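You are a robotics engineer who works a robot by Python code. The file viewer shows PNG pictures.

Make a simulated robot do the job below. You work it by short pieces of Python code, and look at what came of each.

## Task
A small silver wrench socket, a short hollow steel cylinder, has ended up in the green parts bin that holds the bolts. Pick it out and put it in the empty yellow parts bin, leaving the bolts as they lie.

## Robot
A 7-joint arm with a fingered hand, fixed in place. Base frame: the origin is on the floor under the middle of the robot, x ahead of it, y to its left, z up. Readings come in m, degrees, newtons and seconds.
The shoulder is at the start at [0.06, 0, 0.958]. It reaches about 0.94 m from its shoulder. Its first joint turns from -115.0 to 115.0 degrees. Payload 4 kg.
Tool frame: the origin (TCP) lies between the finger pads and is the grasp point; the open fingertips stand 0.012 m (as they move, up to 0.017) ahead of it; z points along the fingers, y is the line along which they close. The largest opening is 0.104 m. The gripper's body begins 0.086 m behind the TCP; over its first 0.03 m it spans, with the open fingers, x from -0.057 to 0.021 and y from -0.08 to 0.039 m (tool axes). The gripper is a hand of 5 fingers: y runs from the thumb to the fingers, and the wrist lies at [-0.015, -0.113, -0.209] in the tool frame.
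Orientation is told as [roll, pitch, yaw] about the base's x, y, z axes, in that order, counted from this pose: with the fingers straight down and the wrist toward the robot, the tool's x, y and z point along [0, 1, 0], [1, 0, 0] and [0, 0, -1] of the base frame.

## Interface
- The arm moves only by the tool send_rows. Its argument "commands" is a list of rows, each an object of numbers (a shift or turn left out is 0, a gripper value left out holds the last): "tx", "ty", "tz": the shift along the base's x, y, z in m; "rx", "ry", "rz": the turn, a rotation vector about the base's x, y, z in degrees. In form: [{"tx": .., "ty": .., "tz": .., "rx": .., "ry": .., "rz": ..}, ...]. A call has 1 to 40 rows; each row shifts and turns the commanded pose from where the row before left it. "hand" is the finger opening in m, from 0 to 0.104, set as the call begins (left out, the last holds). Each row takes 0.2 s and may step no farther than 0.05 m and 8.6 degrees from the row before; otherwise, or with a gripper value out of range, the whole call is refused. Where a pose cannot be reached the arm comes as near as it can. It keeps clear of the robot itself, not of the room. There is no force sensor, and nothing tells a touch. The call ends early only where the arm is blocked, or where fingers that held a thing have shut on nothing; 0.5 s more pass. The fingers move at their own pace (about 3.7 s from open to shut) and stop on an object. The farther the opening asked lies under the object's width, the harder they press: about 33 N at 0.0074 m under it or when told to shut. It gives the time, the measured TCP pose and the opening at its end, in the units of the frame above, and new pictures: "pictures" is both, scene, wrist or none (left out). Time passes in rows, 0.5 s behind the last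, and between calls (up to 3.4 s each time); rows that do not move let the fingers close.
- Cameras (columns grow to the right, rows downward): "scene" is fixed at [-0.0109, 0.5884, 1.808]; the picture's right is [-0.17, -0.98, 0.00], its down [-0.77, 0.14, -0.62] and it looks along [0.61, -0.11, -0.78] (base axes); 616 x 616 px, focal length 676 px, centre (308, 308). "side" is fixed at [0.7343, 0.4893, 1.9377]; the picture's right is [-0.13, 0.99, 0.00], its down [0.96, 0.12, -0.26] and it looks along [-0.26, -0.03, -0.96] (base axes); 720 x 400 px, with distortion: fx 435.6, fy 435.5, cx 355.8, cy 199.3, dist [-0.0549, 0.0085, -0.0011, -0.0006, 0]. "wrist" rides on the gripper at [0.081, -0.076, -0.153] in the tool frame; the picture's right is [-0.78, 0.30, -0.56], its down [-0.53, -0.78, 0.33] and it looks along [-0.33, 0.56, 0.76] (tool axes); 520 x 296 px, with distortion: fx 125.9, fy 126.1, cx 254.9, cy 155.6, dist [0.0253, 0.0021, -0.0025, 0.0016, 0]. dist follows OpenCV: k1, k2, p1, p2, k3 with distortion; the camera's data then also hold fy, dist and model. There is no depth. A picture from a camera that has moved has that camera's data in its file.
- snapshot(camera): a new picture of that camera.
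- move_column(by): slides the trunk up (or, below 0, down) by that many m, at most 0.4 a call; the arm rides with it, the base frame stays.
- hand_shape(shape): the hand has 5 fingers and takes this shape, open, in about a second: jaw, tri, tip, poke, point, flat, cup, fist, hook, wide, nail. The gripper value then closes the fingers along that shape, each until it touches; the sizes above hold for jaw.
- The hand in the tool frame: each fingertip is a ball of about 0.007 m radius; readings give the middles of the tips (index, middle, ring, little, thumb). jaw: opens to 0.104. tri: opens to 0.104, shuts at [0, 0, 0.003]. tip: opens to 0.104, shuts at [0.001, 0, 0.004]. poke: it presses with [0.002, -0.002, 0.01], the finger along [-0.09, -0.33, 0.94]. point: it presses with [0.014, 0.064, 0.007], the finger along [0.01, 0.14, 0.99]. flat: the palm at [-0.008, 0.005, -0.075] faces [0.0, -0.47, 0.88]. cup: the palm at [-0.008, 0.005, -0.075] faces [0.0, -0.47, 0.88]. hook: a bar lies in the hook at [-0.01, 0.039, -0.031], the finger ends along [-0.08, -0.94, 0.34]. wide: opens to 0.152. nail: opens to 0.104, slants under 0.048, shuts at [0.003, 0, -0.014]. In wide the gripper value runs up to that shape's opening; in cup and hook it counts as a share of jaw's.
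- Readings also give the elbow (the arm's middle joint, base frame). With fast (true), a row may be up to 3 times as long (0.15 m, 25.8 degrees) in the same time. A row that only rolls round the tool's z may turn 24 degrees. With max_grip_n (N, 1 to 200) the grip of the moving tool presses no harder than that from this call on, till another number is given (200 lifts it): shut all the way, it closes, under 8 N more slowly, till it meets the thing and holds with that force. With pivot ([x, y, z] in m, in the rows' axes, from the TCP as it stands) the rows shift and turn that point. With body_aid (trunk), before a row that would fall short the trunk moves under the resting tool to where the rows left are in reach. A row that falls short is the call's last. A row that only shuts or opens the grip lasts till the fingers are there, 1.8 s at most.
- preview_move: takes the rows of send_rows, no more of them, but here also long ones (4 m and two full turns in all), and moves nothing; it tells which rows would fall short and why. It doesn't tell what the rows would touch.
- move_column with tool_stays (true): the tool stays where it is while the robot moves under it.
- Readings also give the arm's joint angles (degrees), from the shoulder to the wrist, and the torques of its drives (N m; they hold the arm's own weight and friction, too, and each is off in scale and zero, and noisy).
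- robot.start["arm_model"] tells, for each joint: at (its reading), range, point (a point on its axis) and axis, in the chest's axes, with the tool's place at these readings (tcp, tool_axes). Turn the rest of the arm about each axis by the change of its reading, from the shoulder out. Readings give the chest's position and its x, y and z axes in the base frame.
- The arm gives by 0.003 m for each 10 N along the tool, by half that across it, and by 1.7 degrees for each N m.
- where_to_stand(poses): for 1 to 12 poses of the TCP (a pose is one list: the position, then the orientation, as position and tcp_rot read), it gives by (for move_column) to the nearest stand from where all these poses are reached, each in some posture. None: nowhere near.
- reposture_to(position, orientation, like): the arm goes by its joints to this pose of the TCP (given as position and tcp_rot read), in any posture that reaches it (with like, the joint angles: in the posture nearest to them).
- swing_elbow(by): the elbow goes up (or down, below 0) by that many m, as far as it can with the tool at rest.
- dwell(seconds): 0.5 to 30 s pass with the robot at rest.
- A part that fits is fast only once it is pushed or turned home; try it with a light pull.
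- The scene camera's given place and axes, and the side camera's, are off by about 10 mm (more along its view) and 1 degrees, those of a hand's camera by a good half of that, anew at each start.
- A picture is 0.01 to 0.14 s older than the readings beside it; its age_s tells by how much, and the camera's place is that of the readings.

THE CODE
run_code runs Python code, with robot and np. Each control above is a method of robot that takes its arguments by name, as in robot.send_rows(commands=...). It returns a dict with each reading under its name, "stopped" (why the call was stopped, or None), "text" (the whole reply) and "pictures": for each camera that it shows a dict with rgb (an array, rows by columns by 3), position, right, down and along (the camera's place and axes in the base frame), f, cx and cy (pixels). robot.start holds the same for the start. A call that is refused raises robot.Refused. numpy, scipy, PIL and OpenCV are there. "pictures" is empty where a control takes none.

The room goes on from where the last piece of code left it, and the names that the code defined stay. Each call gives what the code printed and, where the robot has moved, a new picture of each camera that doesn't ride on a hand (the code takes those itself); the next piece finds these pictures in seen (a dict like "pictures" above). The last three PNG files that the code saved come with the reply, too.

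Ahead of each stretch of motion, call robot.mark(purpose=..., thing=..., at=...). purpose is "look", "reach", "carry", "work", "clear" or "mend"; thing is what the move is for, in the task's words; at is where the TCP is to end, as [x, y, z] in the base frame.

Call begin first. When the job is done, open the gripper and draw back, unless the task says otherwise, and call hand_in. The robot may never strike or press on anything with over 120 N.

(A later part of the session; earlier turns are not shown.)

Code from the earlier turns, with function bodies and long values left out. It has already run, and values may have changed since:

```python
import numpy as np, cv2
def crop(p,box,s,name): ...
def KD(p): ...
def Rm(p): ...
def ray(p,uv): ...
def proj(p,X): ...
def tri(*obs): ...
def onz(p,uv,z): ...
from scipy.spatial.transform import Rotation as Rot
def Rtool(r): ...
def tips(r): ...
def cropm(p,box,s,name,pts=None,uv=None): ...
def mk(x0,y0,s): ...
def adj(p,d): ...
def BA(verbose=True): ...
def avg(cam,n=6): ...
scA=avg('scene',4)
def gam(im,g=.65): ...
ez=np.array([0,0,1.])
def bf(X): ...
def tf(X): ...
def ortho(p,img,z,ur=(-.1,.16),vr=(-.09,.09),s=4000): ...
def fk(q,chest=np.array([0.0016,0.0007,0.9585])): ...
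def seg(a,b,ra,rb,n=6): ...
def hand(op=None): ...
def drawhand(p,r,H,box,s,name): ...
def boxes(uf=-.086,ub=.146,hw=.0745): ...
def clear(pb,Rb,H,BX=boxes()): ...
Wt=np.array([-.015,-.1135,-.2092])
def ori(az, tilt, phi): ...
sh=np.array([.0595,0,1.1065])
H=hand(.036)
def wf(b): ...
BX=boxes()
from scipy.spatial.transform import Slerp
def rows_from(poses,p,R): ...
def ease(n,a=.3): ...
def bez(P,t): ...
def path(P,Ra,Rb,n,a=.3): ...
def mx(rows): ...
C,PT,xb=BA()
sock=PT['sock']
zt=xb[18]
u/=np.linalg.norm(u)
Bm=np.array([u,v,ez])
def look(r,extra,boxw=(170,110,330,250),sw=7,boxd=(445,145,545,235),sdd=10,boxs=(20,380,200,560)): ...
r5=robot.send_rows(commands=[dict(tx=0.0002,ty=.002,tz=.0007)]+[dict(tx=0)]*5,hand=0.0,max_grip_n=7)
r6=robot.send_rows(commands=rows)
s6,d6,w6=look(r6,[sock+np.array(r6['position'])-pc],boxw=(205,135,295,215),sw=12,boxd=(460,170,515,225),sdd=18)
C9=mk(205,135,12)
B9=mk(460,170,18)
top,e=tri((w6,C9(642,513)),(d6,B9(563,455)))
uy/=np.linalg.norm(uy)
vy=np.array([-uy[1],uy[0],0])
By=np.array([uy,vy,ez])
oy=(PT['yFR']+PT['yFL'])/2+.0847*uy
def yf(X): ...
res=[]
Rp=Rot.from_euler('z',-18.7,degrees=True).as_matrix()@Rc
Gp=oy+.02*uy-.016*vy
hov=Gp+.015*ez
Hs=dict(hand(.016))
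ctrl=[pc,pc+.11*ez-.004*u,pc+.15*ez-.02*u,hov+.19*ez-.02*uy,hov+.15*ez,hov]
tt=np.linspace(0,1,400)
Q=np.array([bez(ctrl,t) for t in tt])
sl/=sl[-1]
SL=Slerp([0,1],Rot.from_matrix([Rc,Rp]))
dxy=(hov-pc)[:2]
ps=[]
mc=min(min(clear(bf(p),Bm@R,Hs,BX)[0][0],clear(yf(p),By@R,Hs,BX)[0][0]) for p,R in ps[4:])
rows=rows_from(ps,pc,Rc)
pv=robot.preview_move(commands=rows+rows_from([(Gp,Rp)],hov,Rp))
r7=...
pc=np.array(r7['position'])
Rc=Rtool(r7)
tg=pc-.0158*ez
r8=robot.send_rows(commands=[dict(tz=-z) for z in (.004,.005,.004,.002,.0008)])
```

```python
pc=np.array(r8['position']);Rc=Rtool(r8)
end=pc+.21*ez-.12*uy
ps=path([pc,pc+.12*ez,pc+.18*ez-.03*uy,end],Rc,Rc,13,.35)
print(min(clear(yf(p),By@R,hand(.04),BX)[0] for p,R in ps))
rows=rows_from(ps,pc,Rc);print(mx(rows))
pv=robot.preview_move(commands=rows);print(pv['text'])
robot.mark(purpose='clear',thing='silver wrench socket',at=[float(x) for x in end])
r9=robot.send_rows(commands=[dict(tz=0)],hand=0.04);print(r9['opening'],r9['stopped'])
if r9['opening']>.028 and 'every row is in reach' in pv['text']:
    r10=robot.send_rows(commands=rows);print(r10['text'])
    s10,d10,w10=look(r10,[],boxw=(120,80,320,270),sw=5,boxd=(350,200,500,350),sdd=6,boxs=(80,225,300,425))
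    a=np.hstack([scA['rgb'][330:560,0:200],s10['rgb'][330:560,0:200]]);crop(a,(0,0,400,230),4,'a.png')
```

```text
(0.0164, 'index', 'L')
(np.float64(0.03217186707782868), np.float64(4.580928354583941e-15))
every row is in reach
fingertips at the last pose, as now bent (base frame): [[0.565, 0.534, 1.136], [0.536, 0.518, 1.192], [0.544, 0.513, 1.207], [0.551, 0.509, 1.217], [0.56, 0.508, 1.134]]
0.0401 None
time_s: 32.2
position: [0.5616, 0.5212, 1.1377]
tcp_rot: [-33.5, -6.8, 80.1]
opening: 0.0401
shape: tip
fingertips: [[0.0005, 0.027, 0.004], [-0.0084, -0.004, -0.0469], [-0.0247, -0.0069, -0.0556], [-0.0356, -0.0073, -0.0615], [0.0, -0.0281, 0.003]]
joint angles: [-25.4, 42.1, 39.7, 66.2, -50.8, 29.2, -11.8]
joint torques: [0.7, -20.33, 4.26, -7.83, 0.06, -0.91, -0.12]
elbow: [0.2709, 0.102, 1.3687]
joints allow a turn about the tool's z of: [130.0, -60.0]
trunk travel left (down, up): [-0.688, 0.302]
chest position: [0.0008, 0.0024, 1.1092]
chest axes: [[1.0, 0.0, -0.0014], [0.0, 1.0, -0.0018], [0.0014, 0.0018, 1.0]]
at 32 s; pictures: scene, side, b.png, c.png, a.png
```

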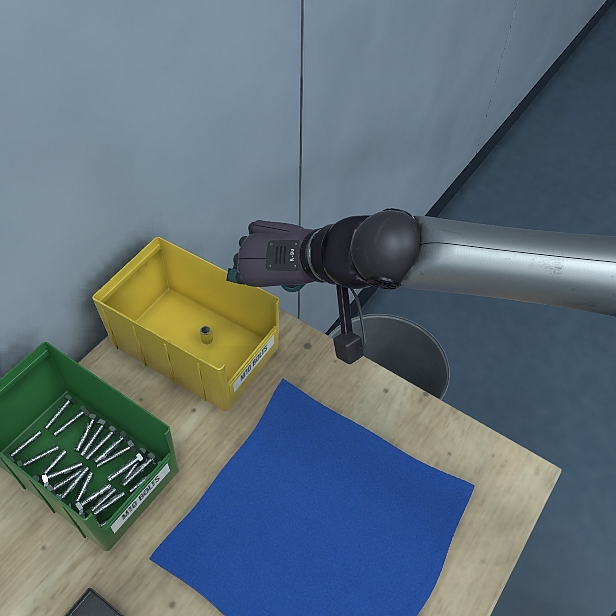

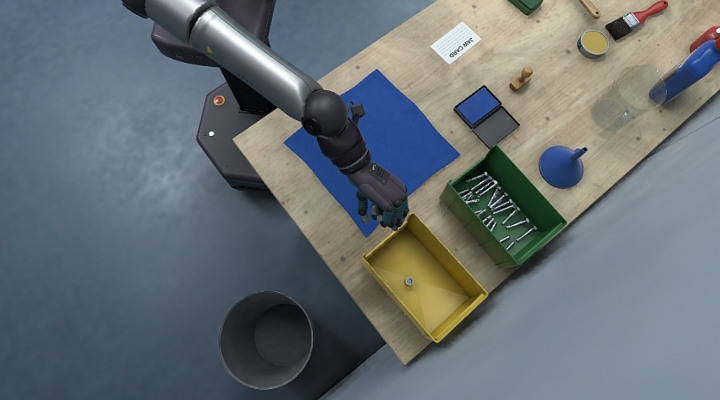

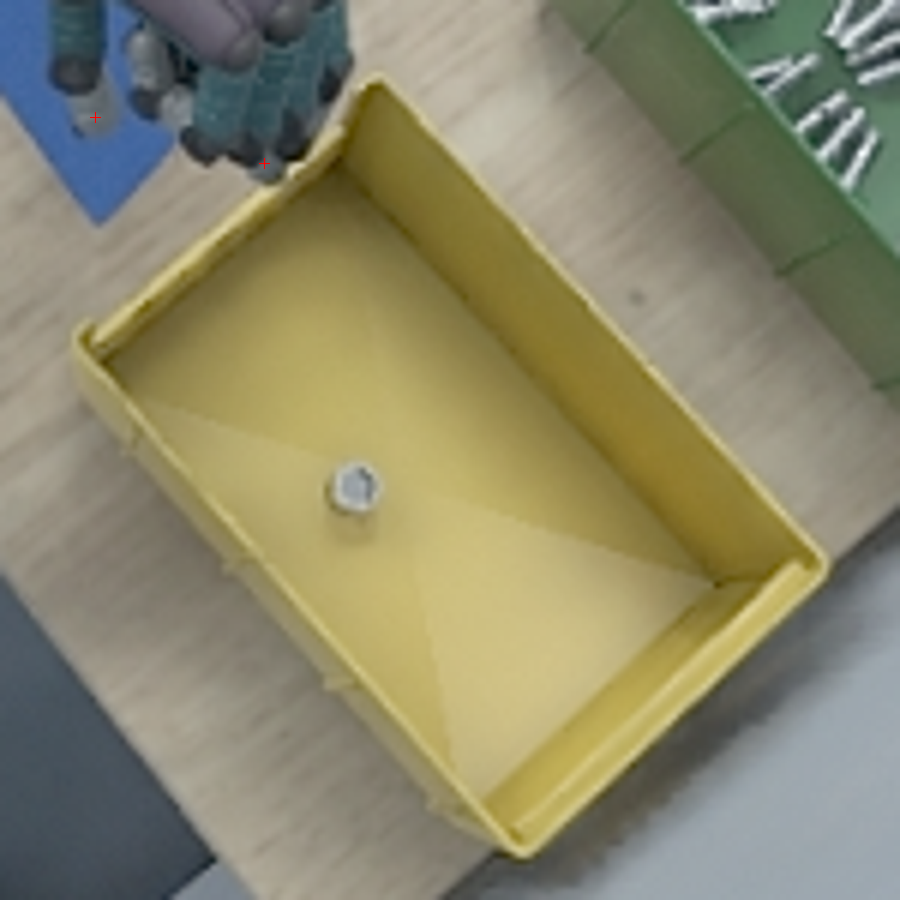

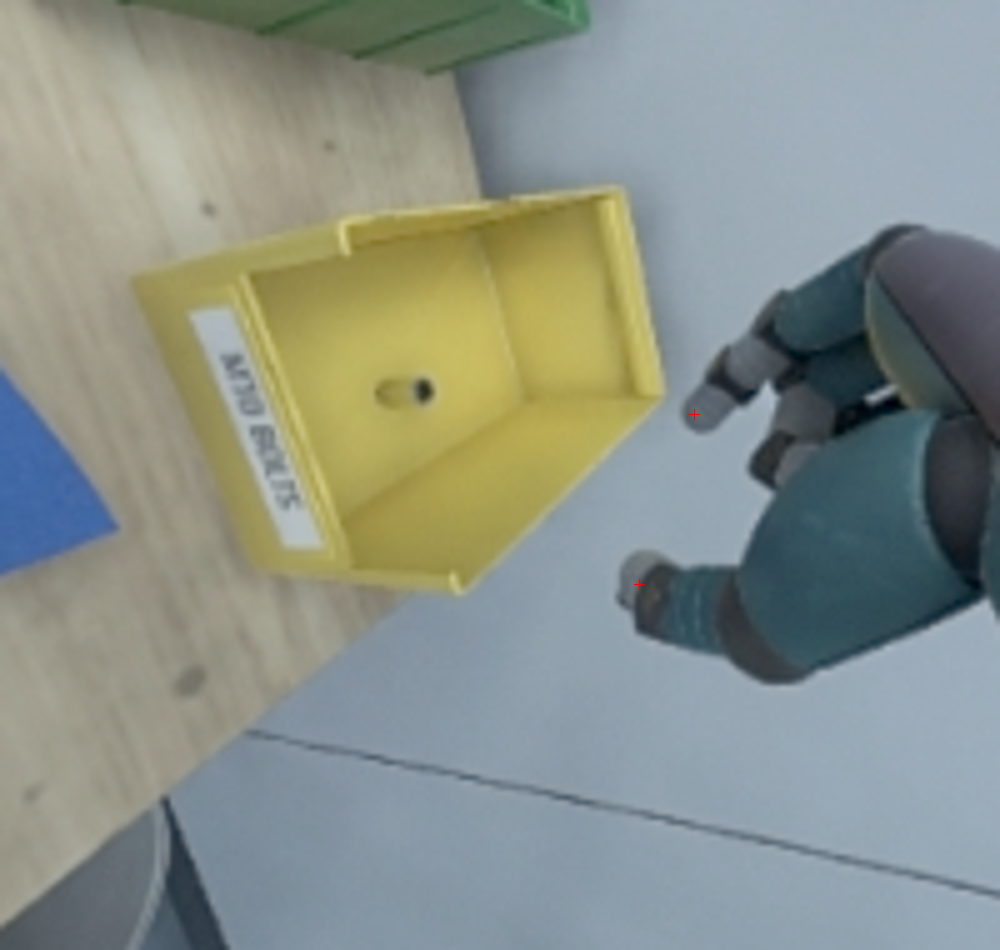

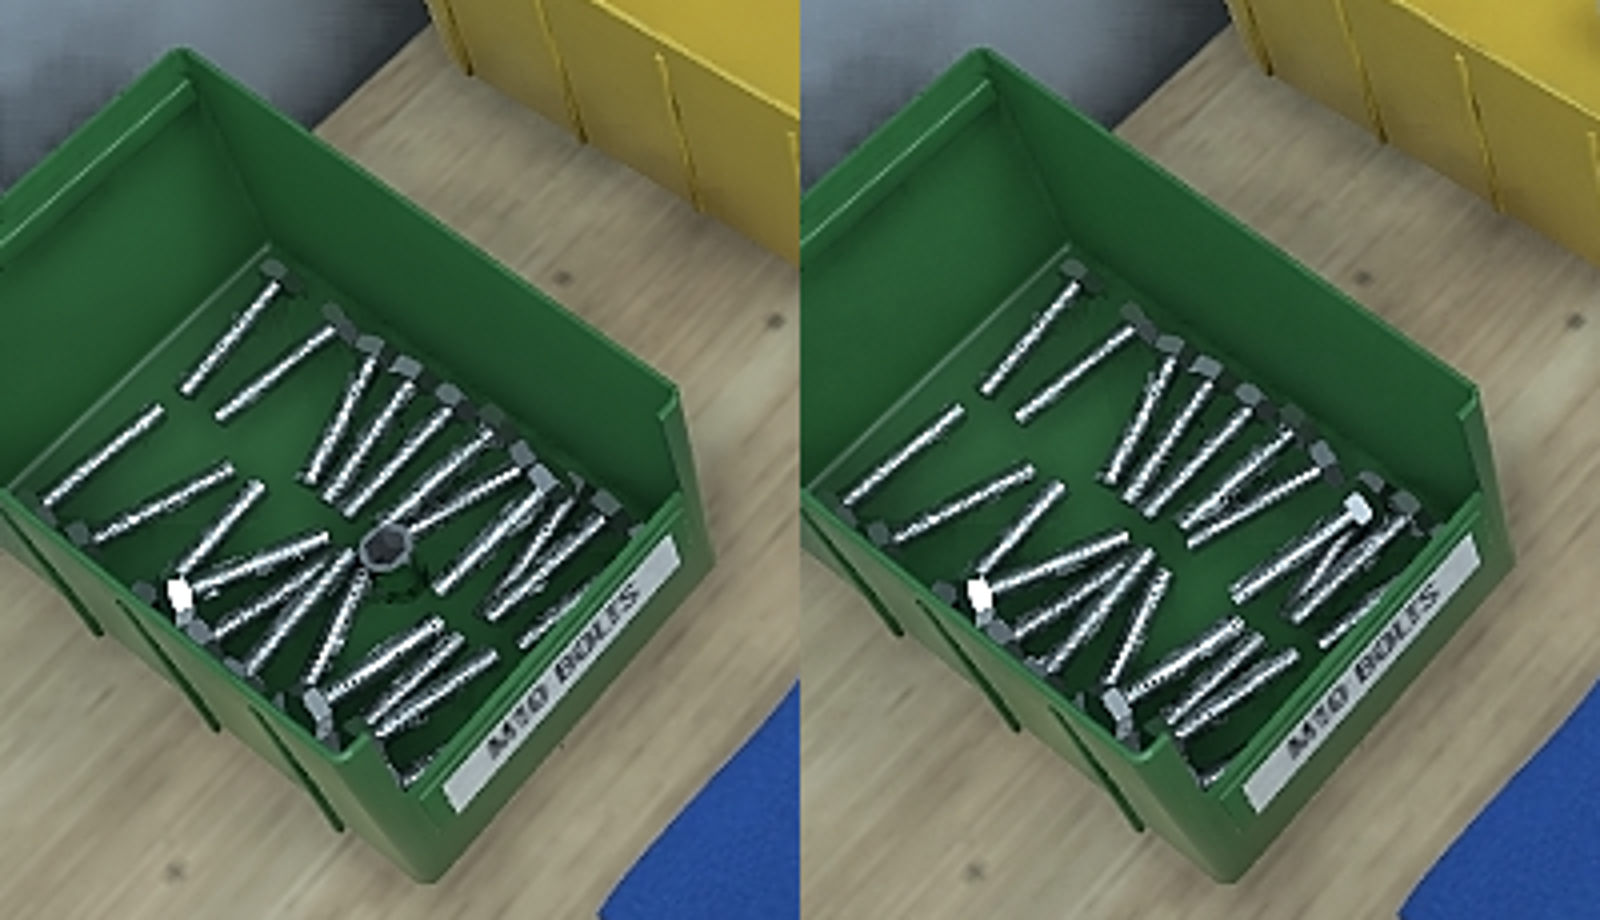

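Request:
hand_in()

```text
Handed in.
```

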